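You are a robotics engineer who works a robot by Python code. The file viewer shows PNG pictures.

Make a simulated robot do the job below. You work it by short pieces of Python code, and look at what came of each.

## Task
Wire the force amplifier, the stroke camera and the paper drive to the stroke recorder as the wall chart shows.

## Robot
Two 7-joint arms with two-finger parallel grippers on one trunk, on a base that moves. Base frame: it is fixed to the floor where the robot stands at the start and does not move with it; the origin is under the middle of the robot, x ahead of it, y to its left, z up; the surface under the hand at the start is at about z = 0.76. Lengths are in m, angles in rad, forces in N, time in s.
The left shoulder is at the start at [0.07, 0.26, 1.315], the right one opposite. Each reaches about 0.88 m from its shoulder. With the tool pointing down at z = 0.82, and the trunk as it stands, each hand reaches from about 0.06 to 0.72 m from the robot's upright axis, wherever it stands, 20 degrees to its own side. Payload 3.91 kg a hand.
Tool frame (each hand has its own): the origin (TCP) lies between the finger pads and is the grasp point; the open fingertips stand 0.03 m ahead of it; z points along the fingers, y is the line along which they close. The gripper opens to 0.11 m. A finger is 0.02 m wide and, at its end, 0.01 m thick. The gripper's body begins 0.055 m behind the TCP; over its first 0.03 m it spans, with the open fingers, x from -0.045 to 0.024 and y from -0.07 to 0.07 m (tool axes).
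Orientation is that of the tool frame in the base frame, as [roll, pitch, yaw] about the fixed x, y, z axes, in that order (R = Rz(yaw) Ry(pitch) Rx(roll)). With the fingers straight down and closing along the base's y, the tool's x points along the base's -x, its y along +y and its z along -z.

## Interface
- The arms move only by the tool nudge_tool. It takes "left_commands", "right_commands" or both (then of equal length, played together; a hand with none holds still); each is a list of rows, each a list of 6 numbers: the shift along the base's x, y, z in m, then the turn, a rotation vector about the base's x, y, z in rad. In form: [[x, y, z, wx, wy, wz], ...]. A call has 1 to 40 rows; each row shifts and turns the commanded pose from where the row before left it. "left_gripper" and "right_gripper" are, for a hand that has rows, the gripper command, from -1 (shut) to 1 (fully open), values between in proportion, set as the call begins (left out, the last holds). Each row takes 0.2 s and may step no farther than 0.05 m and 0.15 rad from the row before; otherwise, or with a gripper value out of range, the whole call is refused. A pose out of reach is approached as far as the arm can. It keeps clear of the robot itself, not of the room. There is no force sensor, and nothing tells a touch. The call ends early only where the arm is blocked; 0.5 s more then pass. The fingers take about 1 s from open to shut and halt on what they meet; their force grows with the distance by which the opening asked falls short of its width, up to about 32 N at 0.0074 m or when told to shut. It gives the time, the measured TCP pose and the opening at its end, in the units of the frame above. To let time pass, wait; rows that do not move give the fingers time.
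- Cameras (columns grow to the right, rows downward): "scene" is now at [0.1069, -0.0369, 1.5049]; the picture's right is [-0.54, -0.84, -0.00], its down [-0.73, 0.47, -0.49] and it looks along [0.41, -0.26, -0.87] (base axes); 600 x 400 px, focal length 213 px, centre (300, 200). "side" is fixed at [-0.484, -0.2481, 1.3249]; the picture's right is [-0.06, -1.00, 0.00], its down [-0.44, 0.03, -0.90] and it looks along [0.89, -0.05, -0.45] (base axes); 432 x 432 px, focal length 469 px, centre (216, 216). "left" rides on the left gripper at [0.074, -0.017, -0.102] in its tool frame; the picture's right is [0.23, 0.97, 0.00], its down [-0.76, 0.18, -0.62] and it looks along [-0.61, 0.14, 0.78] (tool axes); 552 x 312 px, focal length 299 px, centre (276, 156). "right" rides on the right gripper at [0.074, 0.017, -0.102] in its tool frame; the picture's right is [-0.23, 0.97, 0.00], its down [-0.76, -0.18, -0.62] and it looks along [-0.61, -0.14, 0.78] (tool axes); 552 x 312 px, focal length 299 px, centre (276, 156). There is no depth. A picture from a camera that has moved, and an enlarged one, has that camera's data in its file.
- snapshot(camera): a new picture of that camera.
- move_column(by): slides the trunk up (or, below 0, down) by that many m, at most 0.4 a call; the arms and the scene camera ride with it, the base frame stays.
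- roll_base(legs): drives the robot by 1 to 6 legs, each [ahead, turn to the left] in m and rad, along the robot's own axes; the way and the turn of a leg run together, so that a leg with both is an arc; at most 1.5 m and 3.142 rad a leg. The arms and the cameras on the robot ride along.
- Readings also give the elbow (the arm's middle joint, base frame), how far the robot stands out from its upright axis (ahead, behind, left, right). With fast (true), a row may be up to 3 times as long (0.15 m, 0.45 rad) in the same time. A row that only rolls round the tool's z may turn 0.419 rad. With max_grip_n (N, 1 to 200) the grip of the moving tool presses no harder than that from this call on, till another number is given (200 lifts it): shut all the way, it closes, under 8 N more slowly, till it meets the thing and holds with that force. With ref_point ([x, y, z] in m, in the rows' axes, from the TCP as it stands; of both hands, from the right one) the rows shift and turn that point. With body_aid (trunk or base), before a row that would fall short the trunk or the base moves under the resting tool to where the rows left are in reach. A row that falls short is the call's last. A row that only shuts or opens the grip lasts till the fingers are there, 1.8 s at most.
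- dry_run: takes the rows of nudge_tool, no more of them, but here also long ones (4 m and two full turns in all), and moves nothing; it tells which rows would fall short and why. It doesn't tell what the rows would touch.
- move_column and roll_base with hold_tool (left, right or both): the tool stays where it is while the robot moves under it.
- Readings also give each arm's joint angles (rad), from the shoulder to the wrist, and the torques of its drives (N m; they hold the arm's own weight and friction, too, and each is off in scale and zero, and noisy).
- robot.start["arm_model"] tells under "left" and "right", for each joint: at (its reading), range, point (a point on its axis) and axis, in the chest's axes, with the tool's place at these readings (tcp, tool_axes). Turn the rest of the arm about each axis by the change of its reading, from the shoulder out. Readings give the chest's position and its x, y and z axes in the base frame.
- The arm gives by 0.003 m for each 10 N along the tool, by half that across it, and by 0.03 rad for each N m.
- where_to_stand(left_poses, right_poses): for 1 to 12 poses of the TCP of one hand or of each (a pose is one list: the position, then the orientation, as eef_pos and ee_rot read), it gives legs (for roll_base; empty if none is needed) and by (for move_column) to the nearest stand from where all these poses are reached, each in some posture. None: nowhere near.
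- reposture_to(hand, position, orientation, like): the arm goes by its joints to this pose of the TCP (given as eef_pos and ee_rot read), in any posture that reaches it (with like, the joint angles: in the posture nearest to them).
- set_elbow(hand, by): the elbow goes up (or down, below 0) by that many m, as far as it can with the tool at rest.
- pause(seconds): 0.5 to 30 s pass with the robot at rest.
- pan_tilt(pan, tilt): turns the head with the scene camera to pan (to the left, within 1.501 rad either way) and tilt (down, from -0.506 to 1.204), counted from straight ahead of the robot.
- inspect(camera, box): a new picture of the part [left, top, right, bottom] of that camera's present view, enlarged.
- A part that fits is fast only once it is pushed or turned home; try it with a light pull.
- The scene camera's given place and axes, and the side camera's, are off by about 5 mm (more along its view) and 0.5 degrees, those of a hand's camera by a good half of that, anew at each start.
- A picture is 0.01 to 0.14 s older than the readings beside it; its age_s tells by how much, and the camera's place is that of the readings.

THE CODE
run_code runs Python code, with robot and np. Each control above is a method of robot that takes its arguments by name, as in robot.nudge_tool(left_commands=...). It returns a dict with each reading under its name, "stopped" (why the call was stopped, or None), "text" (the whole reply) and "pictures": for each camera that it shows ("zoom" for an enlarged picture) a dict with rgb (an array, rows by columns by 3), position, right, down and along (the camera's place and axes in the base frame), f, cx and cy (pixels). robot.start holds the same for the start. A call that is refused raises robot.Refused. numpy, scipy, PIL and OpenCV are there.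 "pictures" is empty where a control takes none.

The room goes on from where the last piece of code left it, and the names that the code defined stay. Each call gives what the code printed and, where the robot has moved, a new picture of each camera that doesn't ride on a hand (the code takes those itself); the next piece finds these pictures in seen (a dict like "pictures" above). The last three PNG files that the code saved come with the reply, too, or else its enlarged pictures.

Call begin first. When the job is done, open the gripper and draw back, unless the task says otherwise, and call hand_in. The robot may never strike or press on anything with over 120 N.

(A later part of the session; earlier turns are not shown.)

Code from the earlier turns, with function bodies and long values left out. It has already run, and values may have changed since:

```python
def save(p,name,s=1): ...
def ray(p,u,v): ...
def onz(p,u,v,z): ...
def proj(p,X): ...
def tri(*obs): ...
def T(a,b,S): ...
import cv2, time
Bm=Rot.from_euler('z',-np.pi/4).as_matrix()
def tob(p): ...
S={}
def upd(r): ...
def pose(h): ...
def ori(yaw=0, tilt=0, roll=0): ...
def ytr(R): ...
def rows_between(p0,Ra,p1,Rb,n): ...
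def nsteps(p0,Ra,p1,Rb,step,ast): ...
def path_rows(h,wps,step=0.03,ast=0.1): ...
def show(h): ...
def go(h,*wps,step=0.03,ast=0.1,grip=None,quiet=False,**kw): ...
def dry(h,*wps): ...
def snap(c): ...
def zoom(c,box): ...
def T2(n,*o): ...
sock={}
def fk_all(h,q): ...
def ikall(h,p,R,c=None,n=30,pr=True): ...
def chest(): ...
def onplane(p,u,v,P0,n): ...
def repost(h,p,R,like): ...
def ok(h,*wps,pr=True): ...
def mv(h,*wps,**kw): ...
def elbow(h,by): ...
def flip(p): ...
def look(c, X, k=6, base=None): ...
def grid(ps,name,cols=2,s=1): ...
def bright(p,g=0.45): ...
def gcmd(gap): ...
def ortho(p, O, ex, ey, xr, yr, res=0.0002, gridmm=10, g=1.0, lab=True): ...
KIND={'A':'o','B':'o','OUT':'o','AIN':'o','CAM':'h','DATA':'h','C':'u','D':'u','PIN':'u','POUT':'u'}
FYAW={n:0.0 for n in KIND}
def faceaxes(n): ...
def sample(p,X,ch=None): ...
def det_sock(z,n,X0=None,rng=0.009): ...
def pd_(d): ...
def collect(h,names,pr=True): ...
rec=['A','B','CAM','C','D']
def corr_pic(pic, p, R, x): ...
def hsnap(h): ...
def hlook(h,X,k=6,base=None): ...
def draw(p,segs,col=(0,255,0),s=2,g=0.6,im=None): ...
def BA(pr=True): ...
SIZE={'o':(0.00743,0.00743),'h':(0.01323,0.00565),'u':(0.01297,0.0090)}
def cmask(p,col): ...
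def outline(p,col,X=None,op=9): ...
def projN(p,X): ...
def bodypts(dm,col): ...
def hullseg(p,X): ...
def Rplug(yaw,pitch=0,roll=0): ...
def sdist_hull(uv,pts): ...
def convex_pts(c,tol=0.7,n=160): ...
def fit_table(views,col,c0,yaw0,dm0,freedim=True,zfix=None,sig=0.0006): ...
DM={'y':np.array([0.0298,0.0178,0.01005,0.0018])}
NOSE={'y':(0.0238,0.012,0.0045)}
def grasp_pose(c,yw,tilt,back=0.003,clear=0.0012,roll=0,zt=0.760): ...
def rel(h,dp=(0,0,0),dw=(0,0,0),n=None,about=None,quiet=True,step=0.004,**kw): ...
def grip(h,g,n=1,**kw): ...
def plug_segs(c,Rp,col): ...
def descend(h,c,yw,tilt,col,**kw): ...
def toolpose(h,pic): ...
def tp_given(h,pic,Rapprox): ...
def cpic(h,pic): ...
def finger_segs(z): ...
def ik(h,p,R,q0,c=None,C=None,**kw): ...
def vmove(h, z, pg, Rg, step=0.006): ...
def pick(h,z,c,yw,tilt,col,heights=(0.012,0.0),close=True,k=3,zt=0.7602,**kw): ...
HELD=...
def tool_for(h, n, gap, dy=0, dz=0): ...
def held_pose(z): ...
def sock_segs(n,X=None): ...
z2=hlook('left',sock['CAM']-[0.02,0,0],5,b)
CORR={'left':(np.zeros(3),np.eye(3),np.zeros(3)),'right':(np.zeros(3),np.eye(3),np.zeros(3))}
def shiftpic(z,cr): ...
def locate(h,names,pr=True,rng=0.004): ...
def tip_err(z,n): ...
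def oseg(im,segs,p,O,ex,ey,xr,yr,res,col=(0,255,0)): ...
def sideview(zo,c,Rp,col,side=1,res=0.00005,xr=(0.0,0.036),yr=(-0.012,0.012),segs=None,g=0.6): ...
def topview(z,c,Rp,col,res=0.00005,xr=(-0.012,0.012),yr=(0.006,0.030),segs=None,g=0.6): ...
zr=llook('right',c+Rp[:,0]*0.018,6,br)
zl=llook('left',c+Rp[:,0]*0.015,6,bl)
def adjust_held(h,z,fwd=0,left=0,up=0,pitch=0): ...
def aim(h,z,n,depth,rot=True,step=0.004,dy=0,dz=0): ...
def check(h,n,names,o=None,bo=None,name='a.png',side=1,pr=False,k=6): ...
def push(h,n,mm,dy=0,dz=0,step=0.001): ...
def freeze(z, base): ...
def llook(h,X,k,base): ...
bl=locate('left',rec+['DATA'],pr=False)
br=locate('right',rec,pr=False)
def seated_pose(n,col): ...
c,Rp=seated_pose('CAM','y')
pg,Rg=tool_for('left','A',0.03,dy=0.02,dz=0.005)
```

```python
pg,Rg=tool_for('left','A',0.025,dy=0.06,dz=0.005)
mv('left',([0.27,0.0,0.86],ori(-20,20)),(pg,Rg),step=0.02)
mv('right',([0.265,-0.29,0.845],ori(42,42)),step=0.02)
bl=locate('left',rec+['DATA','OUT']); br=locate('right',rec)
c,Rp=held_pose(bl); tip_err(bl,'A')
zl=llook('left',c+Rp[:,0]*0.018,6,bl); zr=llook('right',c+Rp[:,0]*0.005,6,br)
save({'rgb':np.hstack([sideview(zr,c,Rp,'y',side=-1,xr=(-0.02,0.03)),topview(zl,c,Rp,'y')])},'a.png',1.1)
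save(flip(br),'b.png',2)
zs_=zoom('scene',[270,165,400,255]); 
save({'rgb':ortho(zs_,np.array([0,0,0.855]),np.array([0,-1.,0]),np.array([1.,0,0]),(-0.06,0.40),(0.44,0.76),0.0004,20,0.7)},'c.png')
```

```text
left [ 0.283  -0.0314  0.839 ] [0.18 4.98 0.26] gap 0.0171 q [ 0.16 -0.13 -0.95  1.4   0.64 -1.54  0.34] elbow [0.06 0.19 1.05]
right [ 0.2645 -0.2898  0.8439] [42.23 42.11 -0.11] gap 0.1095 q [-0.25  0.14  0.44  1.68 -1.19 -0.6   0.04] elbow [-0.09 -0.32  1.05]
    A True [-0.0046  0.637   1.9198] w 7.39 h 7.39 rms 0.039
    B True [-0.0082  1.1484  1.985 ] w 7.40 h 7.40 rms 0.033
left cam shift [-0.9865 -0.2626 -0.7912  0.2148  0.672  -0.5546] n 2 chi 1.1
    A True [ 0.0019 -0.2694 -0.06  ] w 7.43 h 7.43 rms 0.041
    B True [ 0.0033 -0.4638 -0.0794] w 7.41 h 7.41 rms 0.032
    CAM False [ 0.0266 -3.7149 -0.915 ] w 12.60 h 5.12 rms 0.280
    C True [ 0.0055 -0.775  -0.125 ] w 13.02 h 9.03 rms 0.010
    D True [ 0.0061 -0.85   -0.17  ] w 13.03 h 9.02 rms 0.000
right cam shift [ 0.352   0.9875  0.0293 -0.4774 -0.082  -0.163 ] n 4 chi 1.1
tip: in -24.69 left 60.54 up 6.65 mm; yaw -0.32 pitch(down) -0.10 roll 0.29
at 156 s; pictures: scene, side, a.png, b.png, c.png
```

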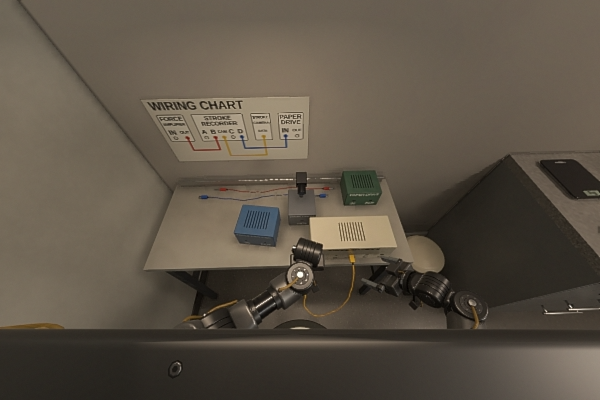

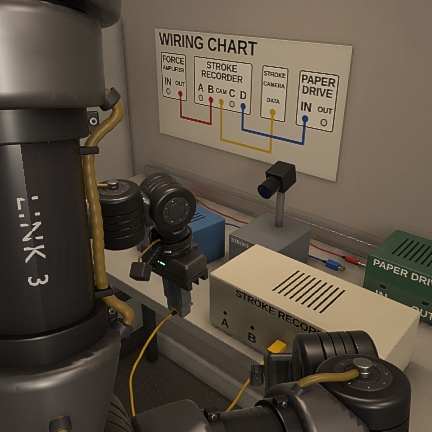

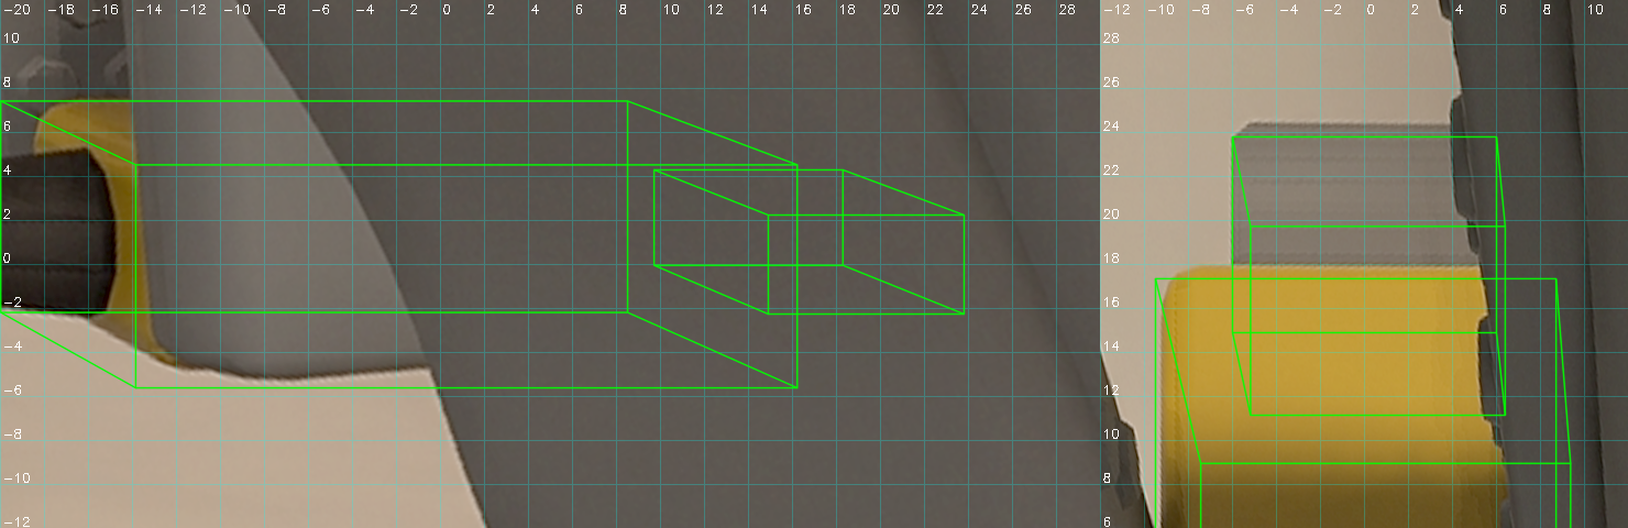

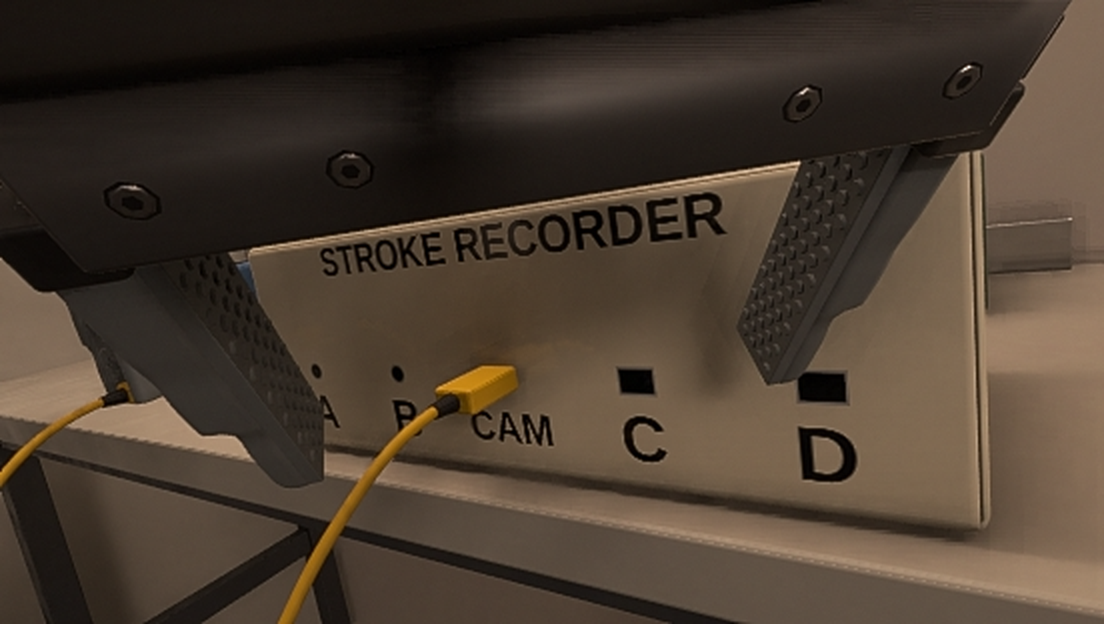

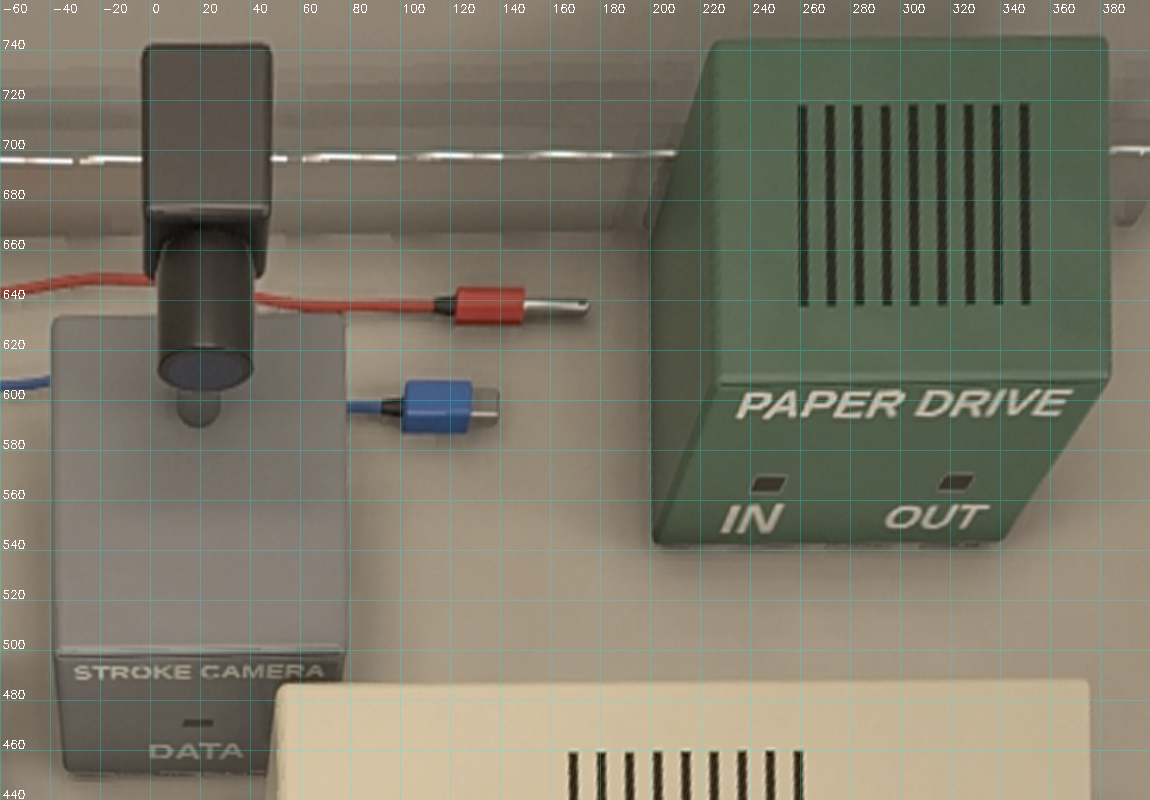

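```python
FYAW['DATA']=FYAW['PIN']=FYAW['POUT']=0.41
grip('right',gcmd(0.04))
bl=locate('left',rec+['DATA','OUT']); br=locate('right',rec)
c,Rp=held_pose(bl); tip_err(bl,'A')
zl=llook('left',c+Rp[:,0]*0.018,6,bl); zr=llook('right',c+Rp[:,0]*0.005,6,br)
save({'rgb':np.hstack([sideview(zr,c,Rp,'y',side=-1,xr=(-0.02,0.03)),topview(zl,c,Rp,'y')])},'a.png',1.1)
```

```text
right gap 0.0402
    A True [-0.0051  0.7058  1.9842] w 7.39 h 7.39 rms 0.038
    B True [-0.009   1.253   2.0493] w 7.39 h 7.39 rms 0.036
left cam shift [-1.0625 -0.3015 -0.7779  0.1882  0.6946 -0.5862] n 2 chi 1.2
    A True [ 0.0046 -0.6469 -0.1261] w 7.40 h 7.40 rms 0.031
    B False [-0.0079  1.1084 -1.2677] w 7.28 h 7.28 rms 0.274
    CAM False [ 0.026  -3.6399 -1.115 ] w 12.55 h 5.12 rms 0.260
    C False [ 0.0047 -0.655   0.085 ] w 12.72 h 9.51 rms 0.140
    D True [ 0.0059 -0.82   -0.21  ] w 13.01 h 9.02 rms 0.000
right cam shift [ 0.2397  0.7952  0.1096 -0.1639 -0.1     0.4144] n 2 chi 0.9
tip: in -24.70 left 60.31 up 6.66 mm; yaw -0.32 pitch(down) -0.09 roll 0.30
at 157 s; pictures: scene, side, a.png
```

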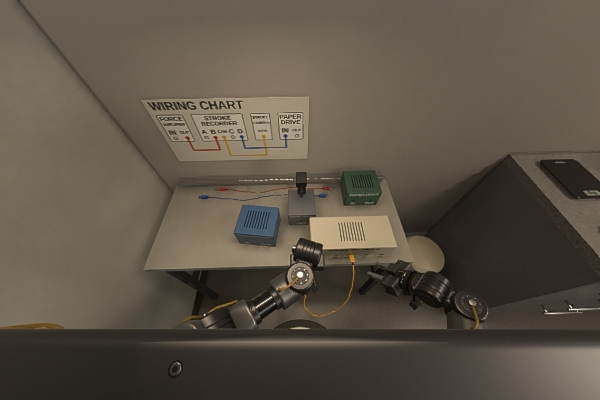

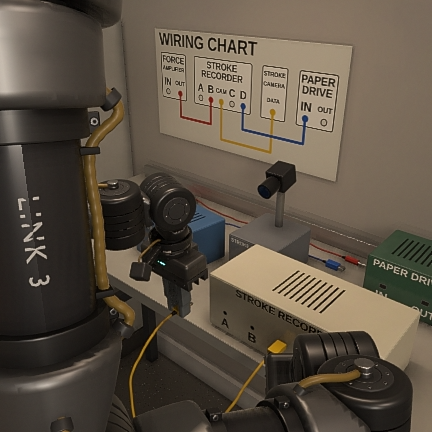

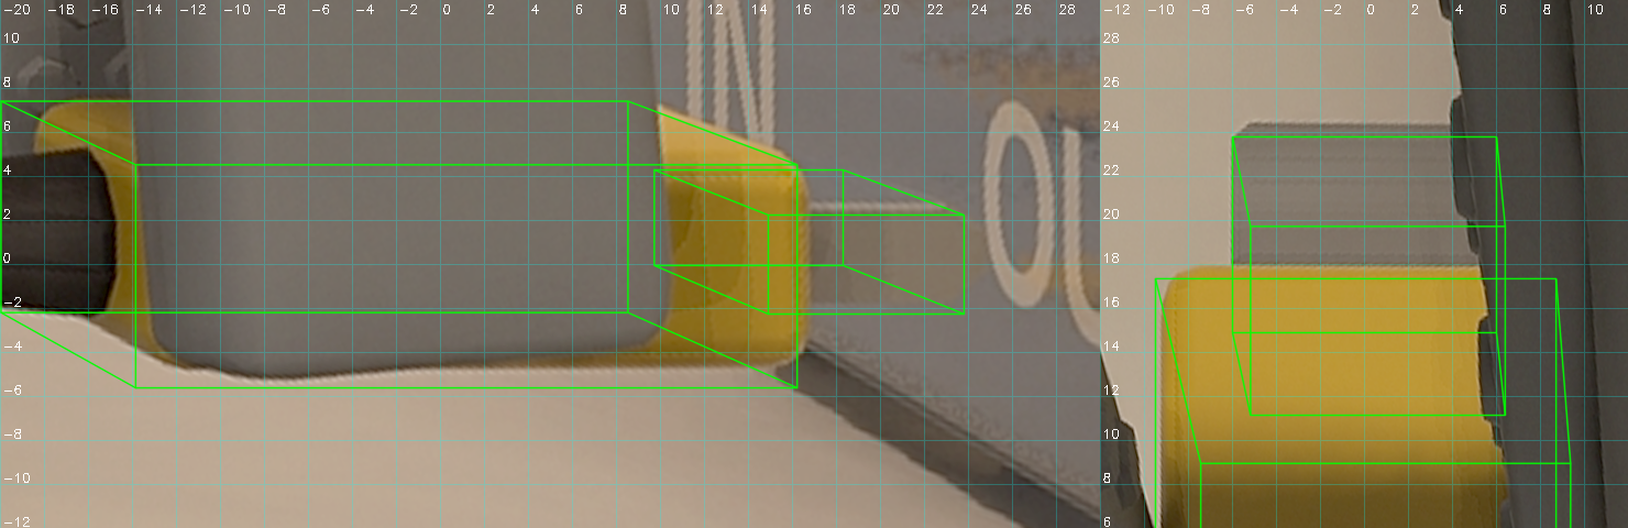

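```python
adjust_held('left',bl,1.05,0,0.6)
sock['DATA'][2]=0.8056
mv('right',([0.24,-0.32,0.87],ori(25,42)),step=0.02)
pg,Rg=tool_for('left','DATA',0.03,dy=0.03,dz=0.004); print(pg)
pf,_=tool_for('left','DATA',-0.012)
print(ok('left',([0.30,0.012,0.84],Rg),(pg,Rg),(pf,Rg)))
mv('left',([0.30,0.012,0.84],Rg),(pg,Rg),step=0.015)
bl=locate('left',['DATA'])
tip_err(bl,'DATA'); save(bright(flip(bl),0.7),'a.png',2)
```

```text
right [ 0.2393 -0.3203  0.8709] [24.74 42.06  0.07] gap 0.0402 q [-0.37  0.04  0.56  1.88 -1.09 -0.65  0.17] elbow [-0.14 -0.29  1.05]
[0.4399 0.0102 0.8362]
True
left [0.4407 0.0115 0.8366] [0.53 5.1  0.32] gap 0.0171 q [ 0.46 -0.17 -0.52  0.97 -0.17 -1.37  0.74] elbow [0.17 0.18 1.09]
    DATA True [ 0.0039 -0.545   0.005 ] w 13.58 h 5.72 rms 0.010
left cam shift [ 1.6738  0.3562 -1.5021  0.1749  0.0036  0.1957] n 1 chi 2.7
tip: in -26.01 left 31.02 up 2.69 mm; yaw 0.22 pitch(down) -0.10 roll 0.27
at 163 s; pictures: scene, side, a.png
```

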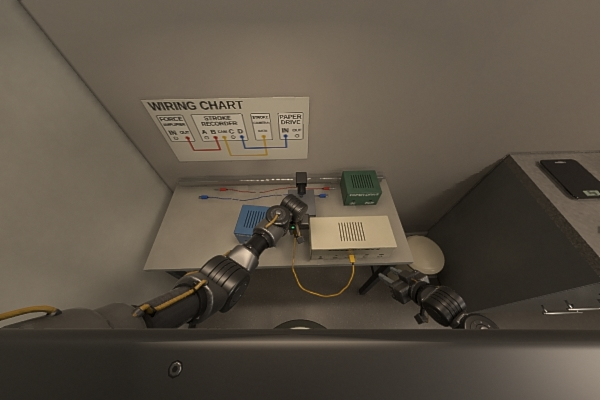

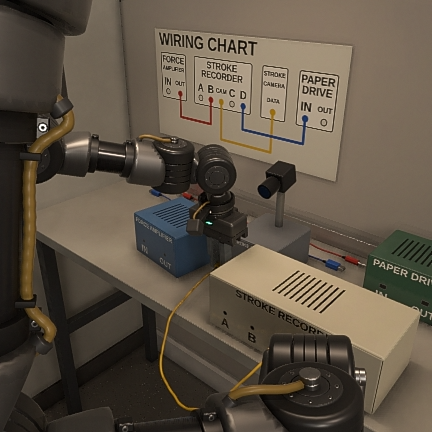

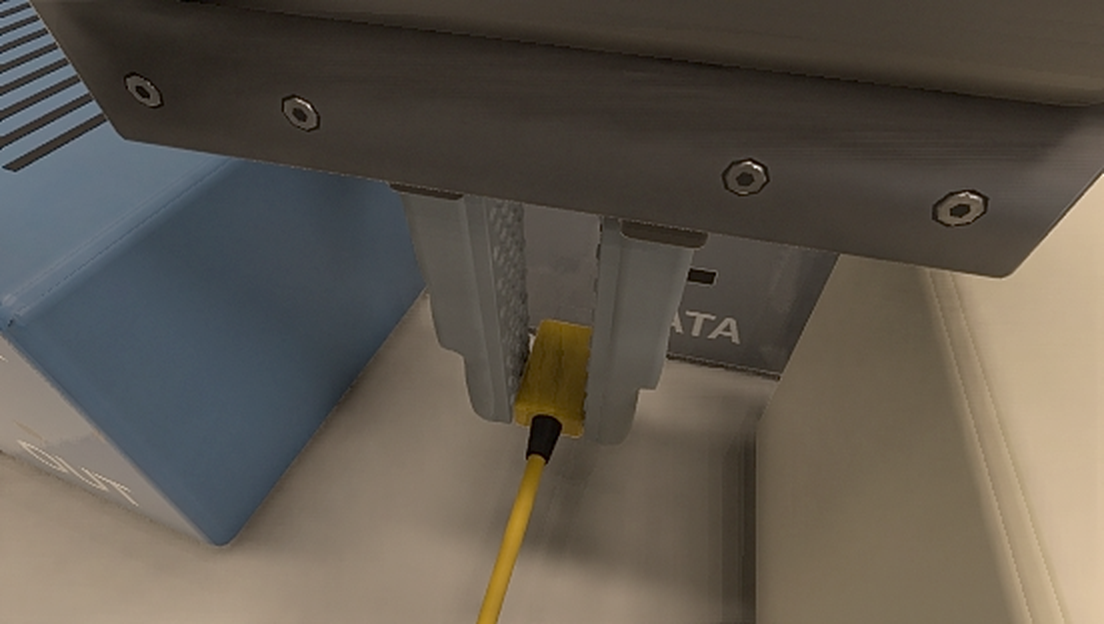

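```python
def est_sock(h,n,rng=0.004):
    b=hsnap(h); z=hlook(h,sock[n],6,b); d=det_sock(z,n,rng=rng)
    k=SIZE[KIND[n]][0]/d['w']; k2=SIZE[KIND[n]][1]/d['h']
    X=z['position']+(d['X']-z['position'])*k
    print(n,'plane hit',(d['X']-sock[n])*1e3,'by size',(X-sock[n])*1e3,'w %.3f h %.3f rms %.3f'%(d['w']*1e3,d['h']*1e3,d['rms']*1e3),'cam-tcp',(b['tp']-pose(h)[0])*1e3)
    return d,X,z
for dp in[(0.0,0.012,0),(0.012,0.0,-0.002),(0.008,0.002,-0.002)]:
    rel('left',dp,step=0.005); d,X,z=est_sock('left','DATA')
save(bright(z,0.6),'a.png',2)
```

```text
DATA plane hit [ 0.0016 -0.23    0.71  ] by size [-0.2151 -0.1934  0.904 ] w 13.250 h 5.710 rms 0.000 cam-tcp [ 1.7462 -1.1189  0.4766]
DATA plane hit [ 0.0065 -0.91   -0.54  ] by size [-0.9893 -0.7198  0.414 ] w 13.330 h 5.770 rms 0.010 cam-tcp [ 2.1611 -0.203   0.6816]
DATA plane hit [ 0.0072 -1.      0.635 ] by size [-0.3665 -0.9199  1.0081] w 13.270 h 5.720 rms 0.010 cam-tcp [2.2965 0.4812 0.3246]
at 166 s; pictures: scene, side, a.png
```

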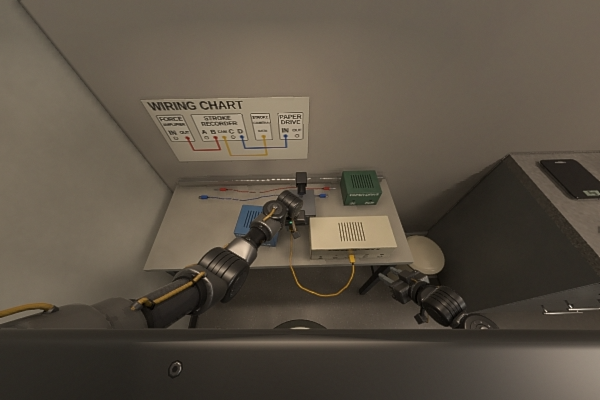

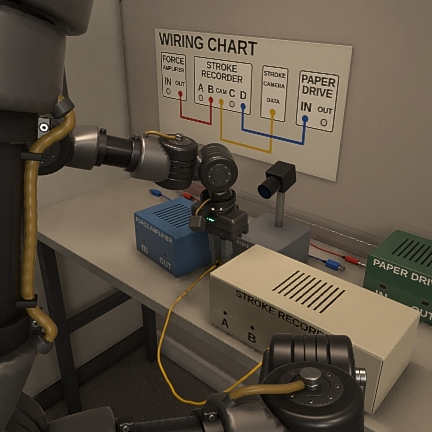

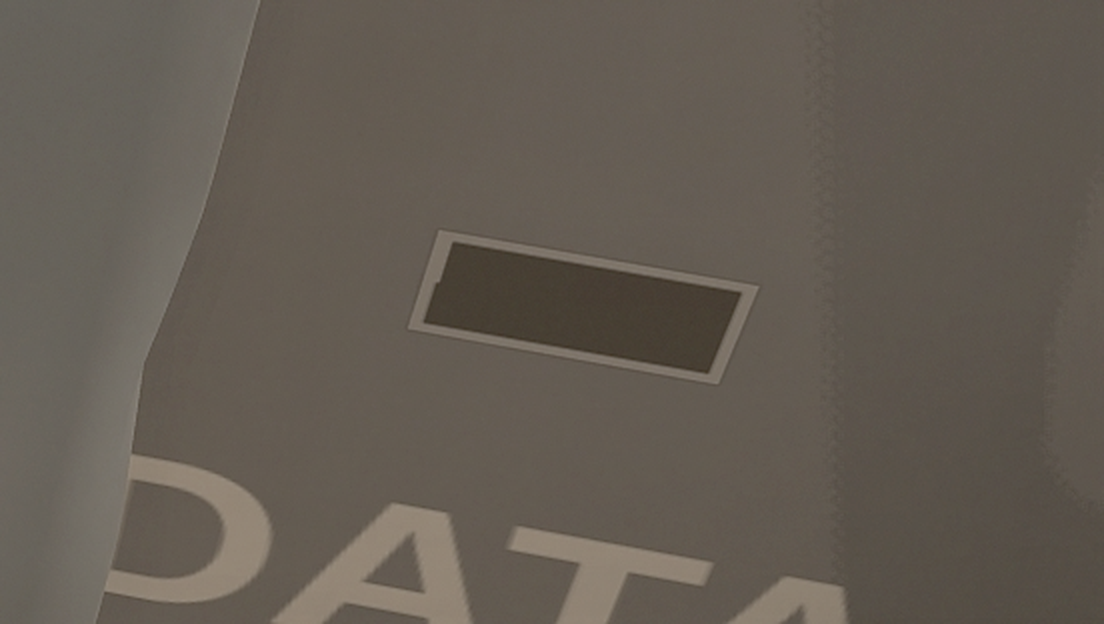

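```python
sock['DATA']=sock['DATA']+np.array([-0.3,-0.7,0.55])/1e3
def det_part(z,n,vis,rng=0.003,rows=(0,1)):
    # rectangle socket of which only one side (vis=-1: left, +1: right) and parts of top/bottom show
    X0=sock[n]; ein,er,ez=faceaxes(n); w,h=SIZE[KIND[n]]
    res=0.00005; L=rng+0.009; a=np.arange(-L,L+res/2,res); A,Bb=np.meshgrid(a,a)
    G=np.log(sample(z,X0+A[...,None]*er+Bb[...,None]*ez)+8)
    t=np.arange(-0.008,0.008+res/2,res); TA,TB=np.meshgrid(t,t)
    sdist=np.maximum(np.abs(TA)-w/2,np.abs(TB)-h/2); use=TA*vis>0.0005
    if rows==(0,): use&=TB>0
    mi=(sdist<0)&(sdist>-0.0004)&use; mo=(sdist>0)&(sdist<0.0004)&use
    sc=cv2.filter2D(G,-1,mo/mo.sum()-mi/mi.sum()); sc[(np.abs(A)>rng)|(np.abs(Bb)>rng)]=-9
    i,j=np.unravel_index(sc.argmax(),sc.shape)
    return X0+a[j]*er+a[i]*ez,sc.max()
def locate_part(h,n,vis,**kw):
    b=hsnap(h); z=hlook(h,sock[n],6,b); X,sc=det_part(z,n,vis,**kw)
    d=X-z['position']; d/=np.linalg.norm(d); t=sock[n]-X; t-=d*(t@d)
    print('  seen off',(X-sock[n])*1e3,'score %.2f'%sc,'cam-tcp',(b['tp']-pose(h)[0])*1e3)
    CORR[h]=(t,np.eye(3),b['position']); return shiftpic(b,CORR[h])
def view2(b,n,name='a.png',k=6):
    h=b['h']; c,Rp=held_pose(b); col=HELD[h]['col']; z=llook(h,c+Rp[:,0]*(NOSE[col][0]-0.003),k,b)
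    grid([draw(z,plug_segs(c,Rp,col)[12:]+sock_segs(n),s=1.4,g=0.5),cv2.resize(bright(z,0.5)['rgb'],None,fx=1.4,fy=1.4,interpolation=cv2.INTER_CUBIC)],name); return z
bl=hsnap('left'); aim('left',bl,'DATA',-0.010,step=0.005)
bl=locate_part('left','DATA',-1); tip_err(bl,'DATA'); z=view2(bl,'DATA'); save(bright(flip(bl),0.7),'b.png',2); print(S['left_joint torques'])
```

```text
tip: in -7.00 left 45.41 up -0.90 mm; yaw 0.34 pitch(down) -0.04 roll 0.14
  seen off [-0.0147  2.0499  1.25  ] score 0.67 cam-tcp [1.6822 2.825  1.9785]
tip: in -11.54 left -0.26 up 0.96 mm; yaw -0.36 pitch(down) -0.01 roll -0.18
[17.55, -8.14, 0.94, 7.0, 0.04, 0.05, 0.08]
at 168 s; pictures: scene, side, a.png, b.png
```

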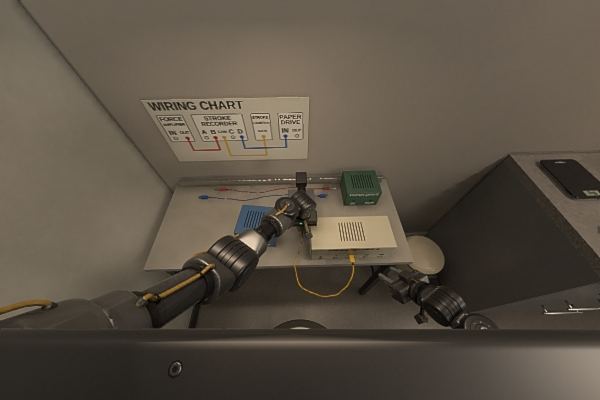

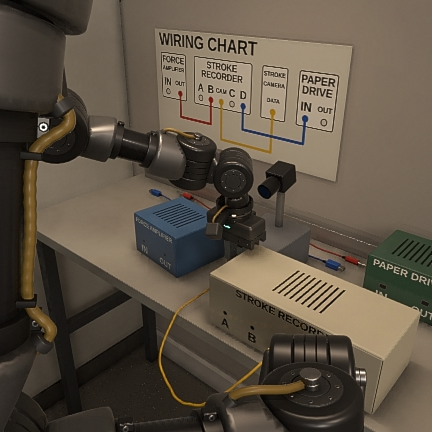

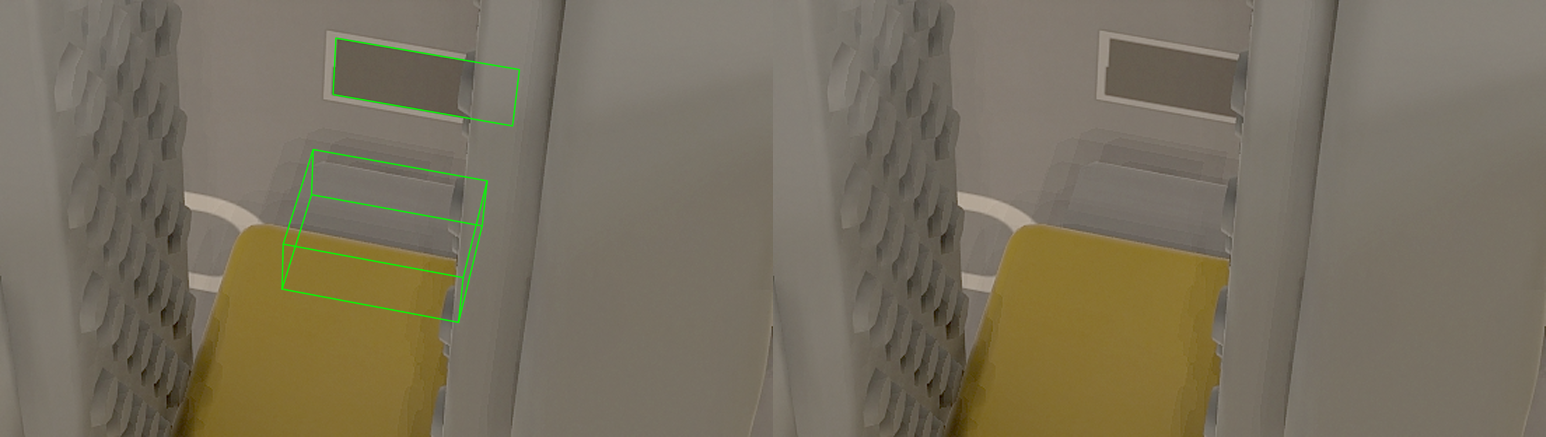

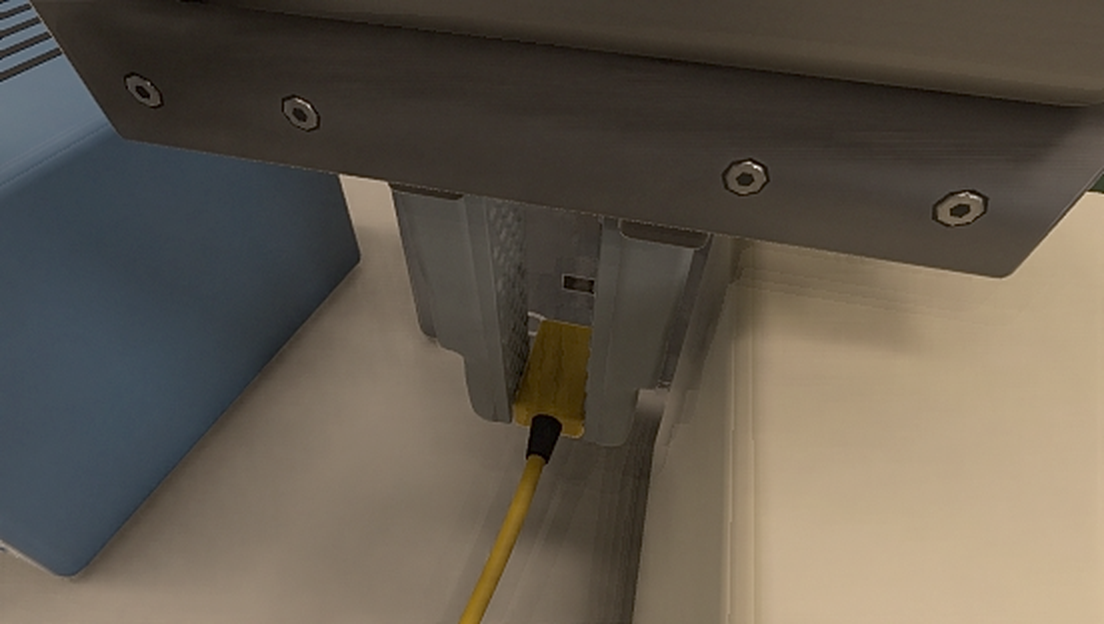

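```python
BIAS={'left':np.array([1.8,0.0,0.7])/1e3,'right':np.array([-0.3,0.8,0.0])/1e3}
def locate_part(h,n,vis,**kw):
    b=hsnap(h); z=hlook(h,sock[n],6,b); X,sc=det_part(z,n,vis,**kw)
    d=X-z['position']; d/=np.linalg.norm(d); t=sock[n]-X; t-=d*(t@d)
    dev=b['tp']-pose(h)[0]-BIAS[h]; t=t-d*(dev@d)/2
    print('  seen off',(X-sock[n])*1e3,'score %.2f'%sc,'dev',dev*1e3)
    CORR[h]=(t,np.eye(3),b['position']); return shiftpic(b,CORR[h])
bl=locate_part('left','DATA',-1)
aim('left',bl,'DATA',-0.004,rot=True,step=0.003)
bl=locate_part('left','DATA',-1)
aim('left',bl,'DATA',-0.0012,rot=False,step=0.002)
bl=locate_part('left','DATA',-1,rows=(0,)); tip_err(bl,'DATA'); z=view2(bl,'DATA'); print(S['left_joint torques'])
```

```text
seen off [-0.0147  2.0499  1.25  ] score 0.68 dev [-0.1178  2.825   1.2785]
tip: in -11.29 left -0.23 up 0.71 mm; yaw -0.36 pitch(down) -0.01 roll -0.18
  seen off [ 0.   0.  -1.8] score 0.40 dev [-2.1316 -0.7426  0.1356]
tip: in -3.80 left 0.15 up 0.55 mm; yaw 0.20 pitch(down) 0.03 roll 0.20
  seen off [ 0.0054 -0.75   -0.8   ] score 0.84 dev [-0.4347  0.7657 -1.3517]
tip: in -1.52 left 1.38 up -0.67 mm; yaw 0.16 pitch(down) -0.04 roll 0.21
[18.95, -9.76, 0.81, 6.43, 0.15, 0.09, 0.0]
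at 170 s; pictures: scene, side, a.png
```

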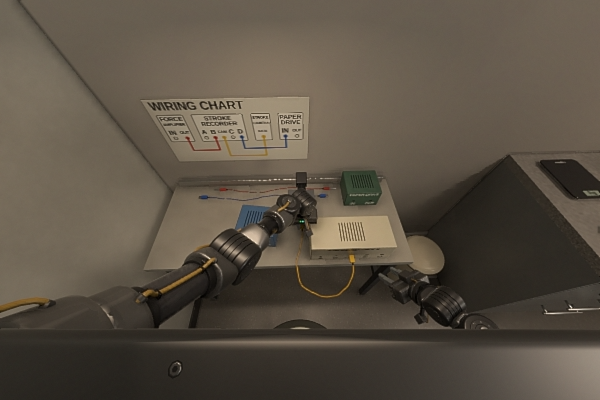

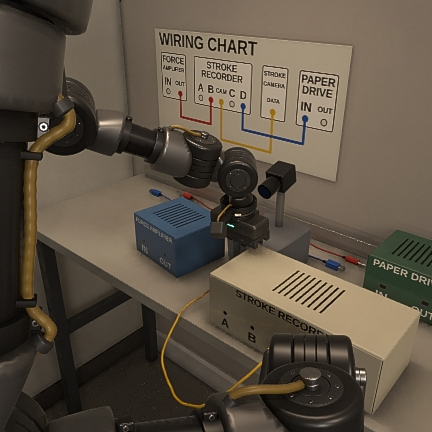

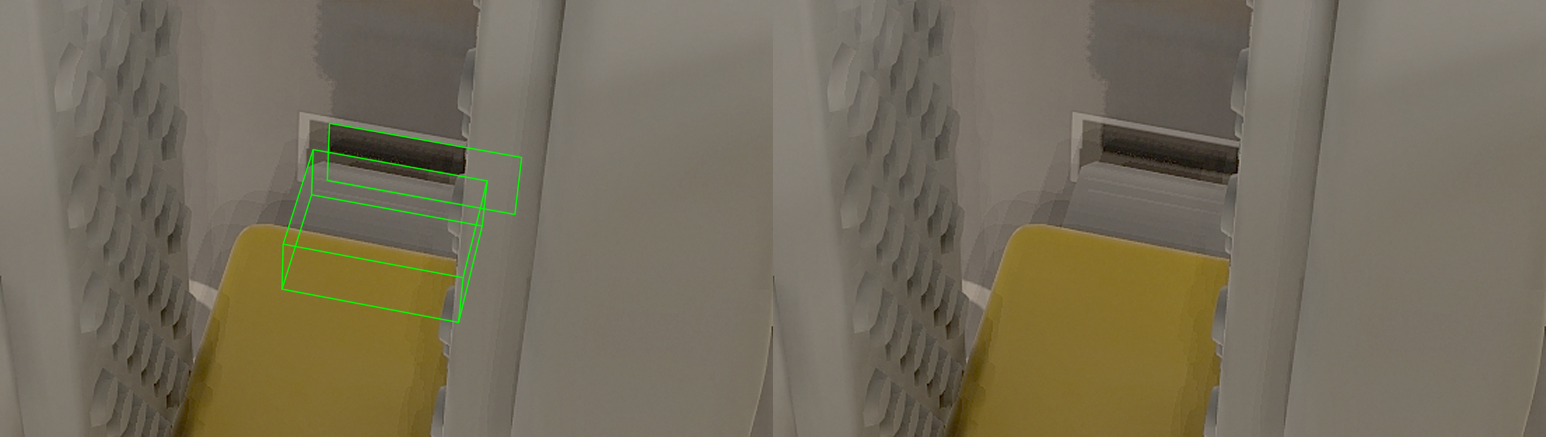

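```python
def det_part(z,n,vis,rng=0.003,rows=(0,1)):
    X0=sock[n]; ein,er,ez=faceaxes(n); w,h=SIZE[KIND[n]]
    res=0.00005; L=rng+0.009; a=np.arange(-L,L+res/2,res); A,Bb=np.meshgrid(a,a)
    G=np.log(sample(z,X0+A[...,None]*er+Bb[...,None]*ez)+8)
    t=np.arange(-0.009,0.009+res/2,res); TA,TB=np.meshgrid(t,t)
    sdist=np.maximum(np.abs(TA)-w/2,np.abs(TB)-h/2); use=TA*vis>0.0005
    if rows==(0,): use&=TB>0
    mi=(sdist<0)&(sdist>-0.0003)&use; mo=(sdist>0)&(sdist<0.00065)&use; mx=(sdist>0.00075)&(sdist<0.0011)&use
    sc=cv2.filter2D(G,-1,mo/mo.sum()-0.35*mi/mi.sum()-0.65*mx/mx.sum()); sc[(np.abs(A)>rng)|(np.abs(Bb)>rng)]=-9
    i,j=np.unravel_index(sc.argmax(),sc.shape)
    return X0+a[j]*er+a[i]*ez,sc.max()
push('left','DATA',3,0,0.4)
bl=locate_part('left','DATA',-1,rows=(0,)); tip_err(bl,'DATA'); z=view2(bl,'DATA')
```

```text
tq [19.25, -8.31, 1.43, 6.32, 0.43, 0.18, 0.07]
  seen off [ 0.0215 -2.9999 -0.85  ] score 0.54 dev [-0.8122 -1.7378  0.495 ]
tip: in 2.27 left 2.39 up 0.35 mm; yaw 0.13 pitch(down) -0.02 roll 0.14
at 171 s; pictures: scene, side, a.png
```

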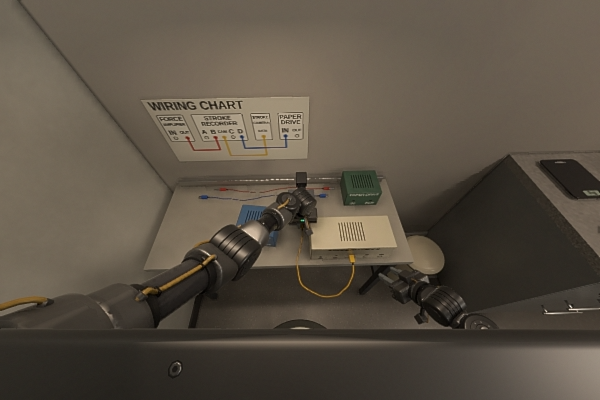

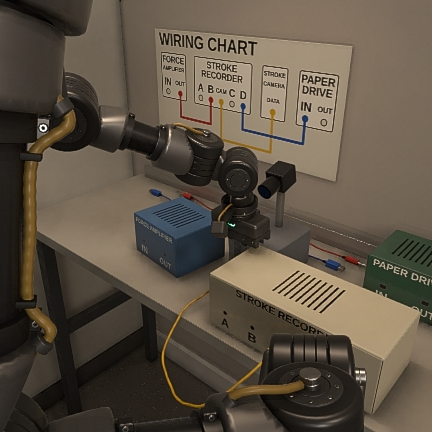

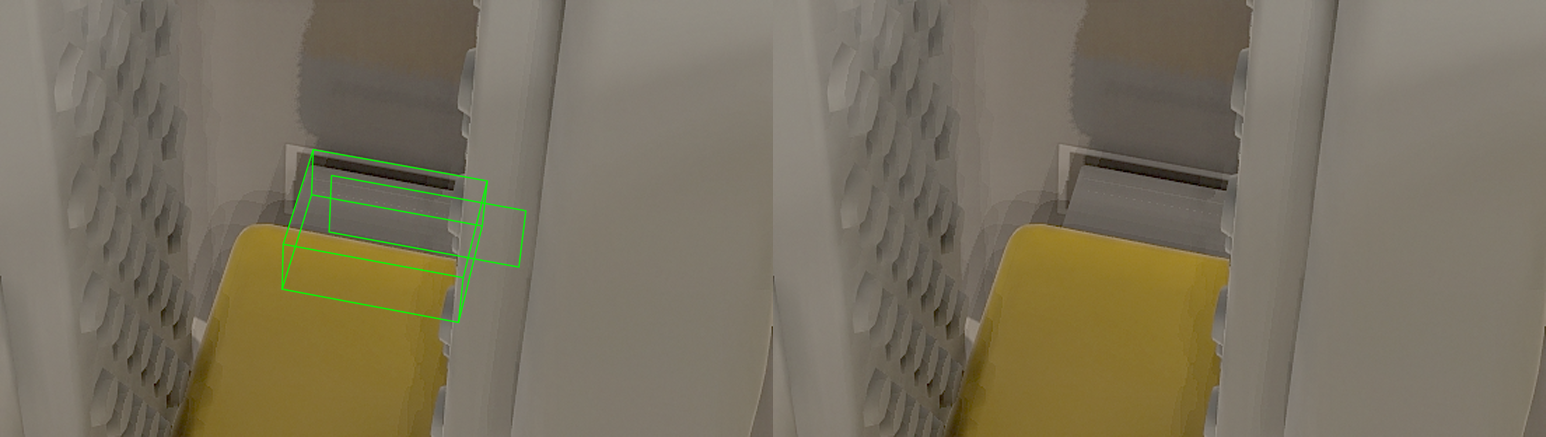

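```python
def tipzoom(h,k=6):
    b=hsnap(h); c,Rp=held_pose(b); col=HELD[h]['col']; z=hlook(h,c+Rp[:,0]*(NOSE[col][0]-0.003),k,b); return bright(z,0.5),b
ims=[]
for mm,dy,dz in[(2.5,0.2,0.4),(2.5,0,0),(2,0,0),(2,0,0)]:
    push('left','DATA',mm,dy,dz); z,b=tipzoom('left'); ims.append(z); tip_err(b,'DATA')
grid(ims,'a.png',2,1.3)
```

```text
tq [21.32, -8.6, 1.3, 6.82, 0.58, 0.55, -0.03]
tip: in 1.88 left 1.96 up 0.50 mm; yaw 0.21 pitch(down) 0.18 roll 0.28
tq [23.23, -7.61, 0.84, 8.15, 0.91, 0.88, -0.03]
tip: in 3.57 left 1.46 up -0.94 mm; yaw 0.17 pitch(down) 0.51 roll 0.35
tq [24.16, -7.07, 1.67, 7.43, 1.32, 1.13, 0.02]
tip: in 4.22 left 0.01 up -1.27 mm; yaw 0.05 pitch(down) 0.46 roll 0.22
tq [25.23, -6.75, 1.38, 8.3, 1.56, 1.74, 0.03]
tip: in 5.44 left 1.33 up -0.91 mm; yaw 0.11 pitch(down) 0.61 roll 0.39
at 174 s; pictures: scene, side, a.png
```

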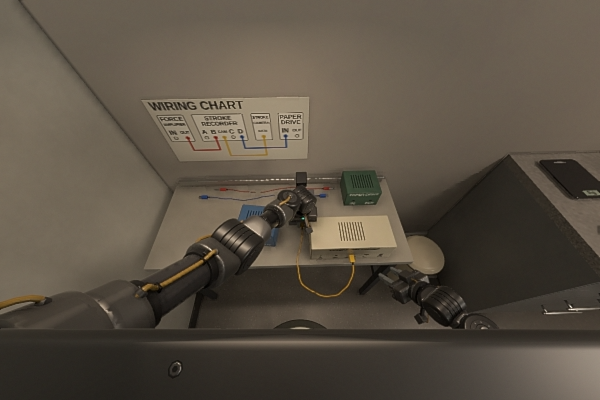

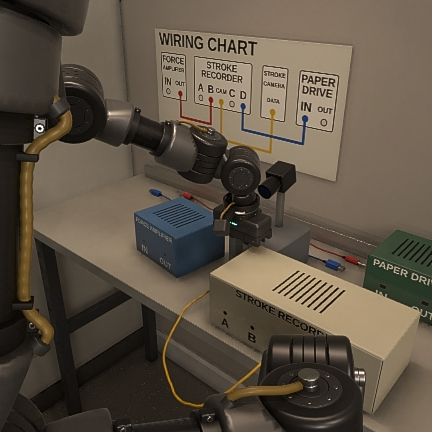

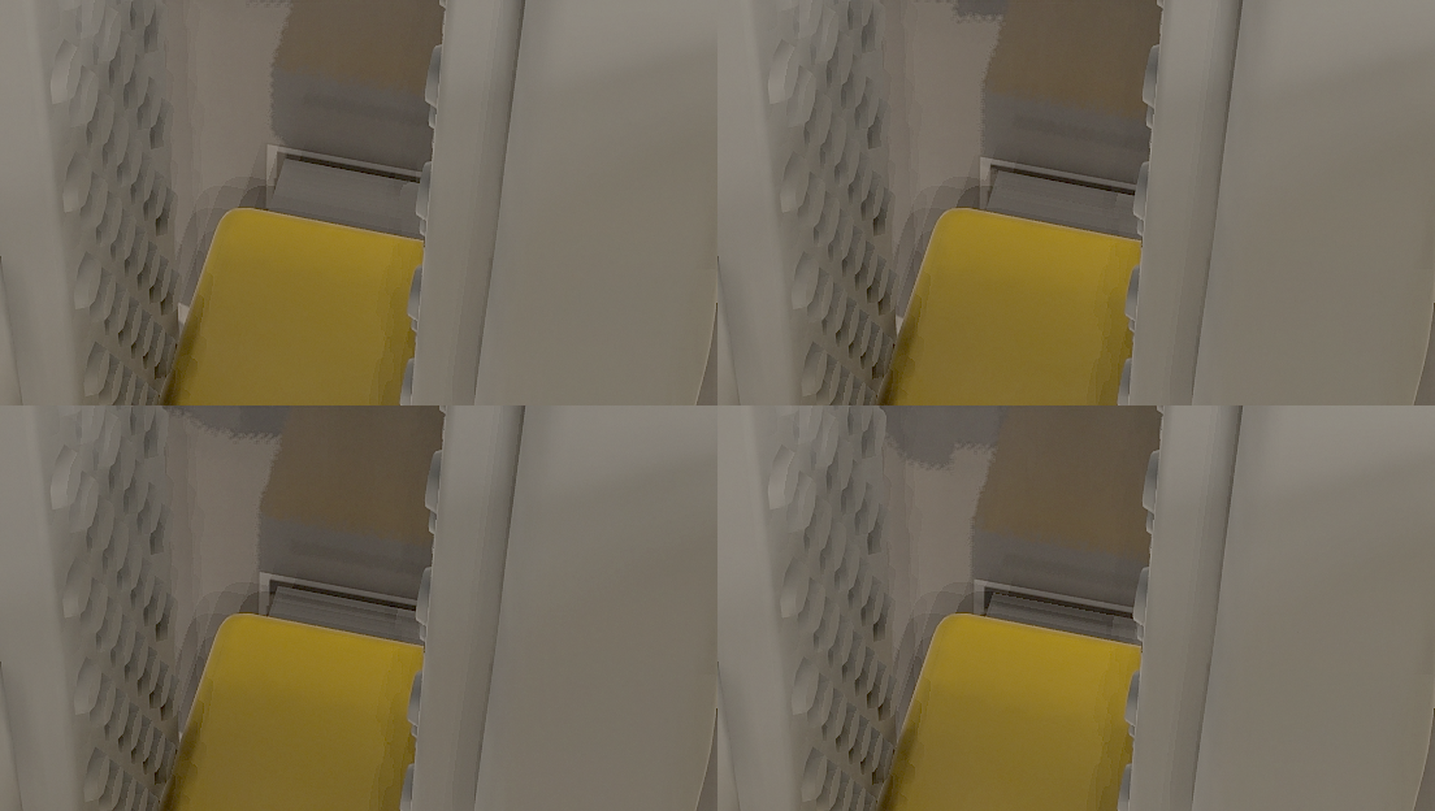

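```python
def sidepatch(box): return robot.inspect(camera='side',box=box)['pictures']['zoom']['rgb'].astype(np.float32).mean(2)
def shift_px(a,b):
    w=cv2.createHanningWindow(a.shape[::-1],cv2.CV_32F); return np.round(cv2.phaseCorrelate(a.copy(),b.copy(),w)[0],2)
ims=[]; ref=sidepatch([275,160,311,196])
for mm in(2,1.5):
    push('left','DATA',mm); z,b=tipzoom('left'); ims.append(z); tip_err(b,'DATA'); print('  head shift px',shift_px(ref,sidepatch([275,160,311,196])))
grid(ims,'a.png',2,1.3)
```

```text
tq [23.81, -7.47, 1.08, 7.43, 1.19, 1.23, 0.02]
tip: in 8.84 left 1.96 up -0.46 mm; yaw 0.19 pitch(down) 0.43 roll 0.39
  head shift px [-0.    0.01]
tq [24.04, -5.58, 0.67, 7.94, 1.65, 1.17, -0.08]
tip: in 9.09 left -0.05 up -0.65 mm; yaw 0.11 pitch(down) 0.45 roll 0.24
  head shift px [-0.01  0.01]
at 175 s; pictures: scene, side, a.png
```

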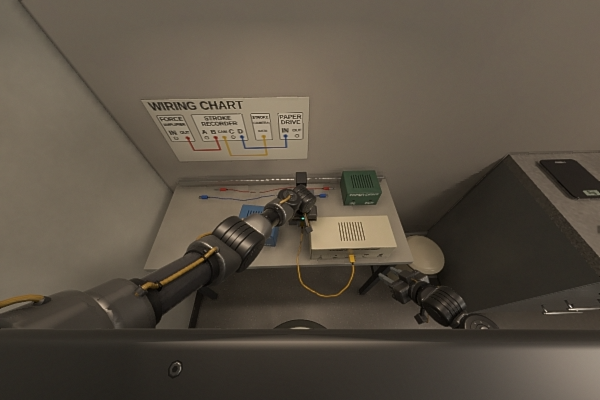

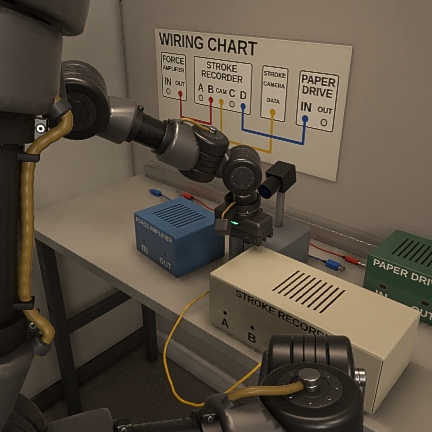

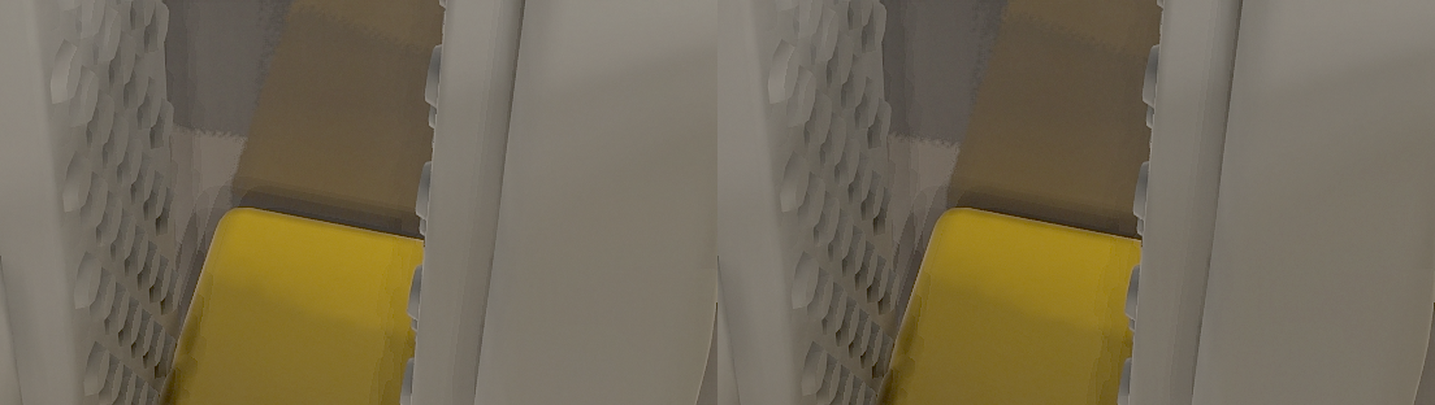

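```python
ims=[]
for mm in(1,-5.3,-1.7,1.7):
    push('left','DATA',mm); z,b=tipzoom('left'); ims.append(z); tip_err(b,'DATA')
print('  head shift px',shift_px(ref,sidepatch([275,160,311,196])))
grid(ims,'a.png',2,1.3)
```

```text
tq [25.99, -5.3, 1.2, 8.29, 1.96, 1.39, -0.06]
tip: in 9.10 left -0.06 up -0.75 mm; yaw 0.09 pitch(down) 0.55 roll 0.23
tq [19.76, -7.16, 0.56, 5.87, 0.31, -0.12, 0.07]
tip: in 9.62 left -0.10 up -1.16 mm; yaw 0.12 pitch(down) 0.14 roll 0.15
tq [18.88, -7.02, 0.17, 5.38, 0.13, -0.47, 0.16]
tip: in 9.23 left 0.95 up -0.87 mm; yaw 0.03 pitch(down) 0.04 roll 0.09
tq [20.51, -8.04, 1.42, 6.0, 0.48, 0.27, 0.07]
tip: in 8.97 left -0.64 up 0.23 mm; yaw 0.23 pitch(down) -0.01 roll 0.16
  head shift px [-0.01 -0.  ]
at 178 s; pictures: scene, side, a.png
```

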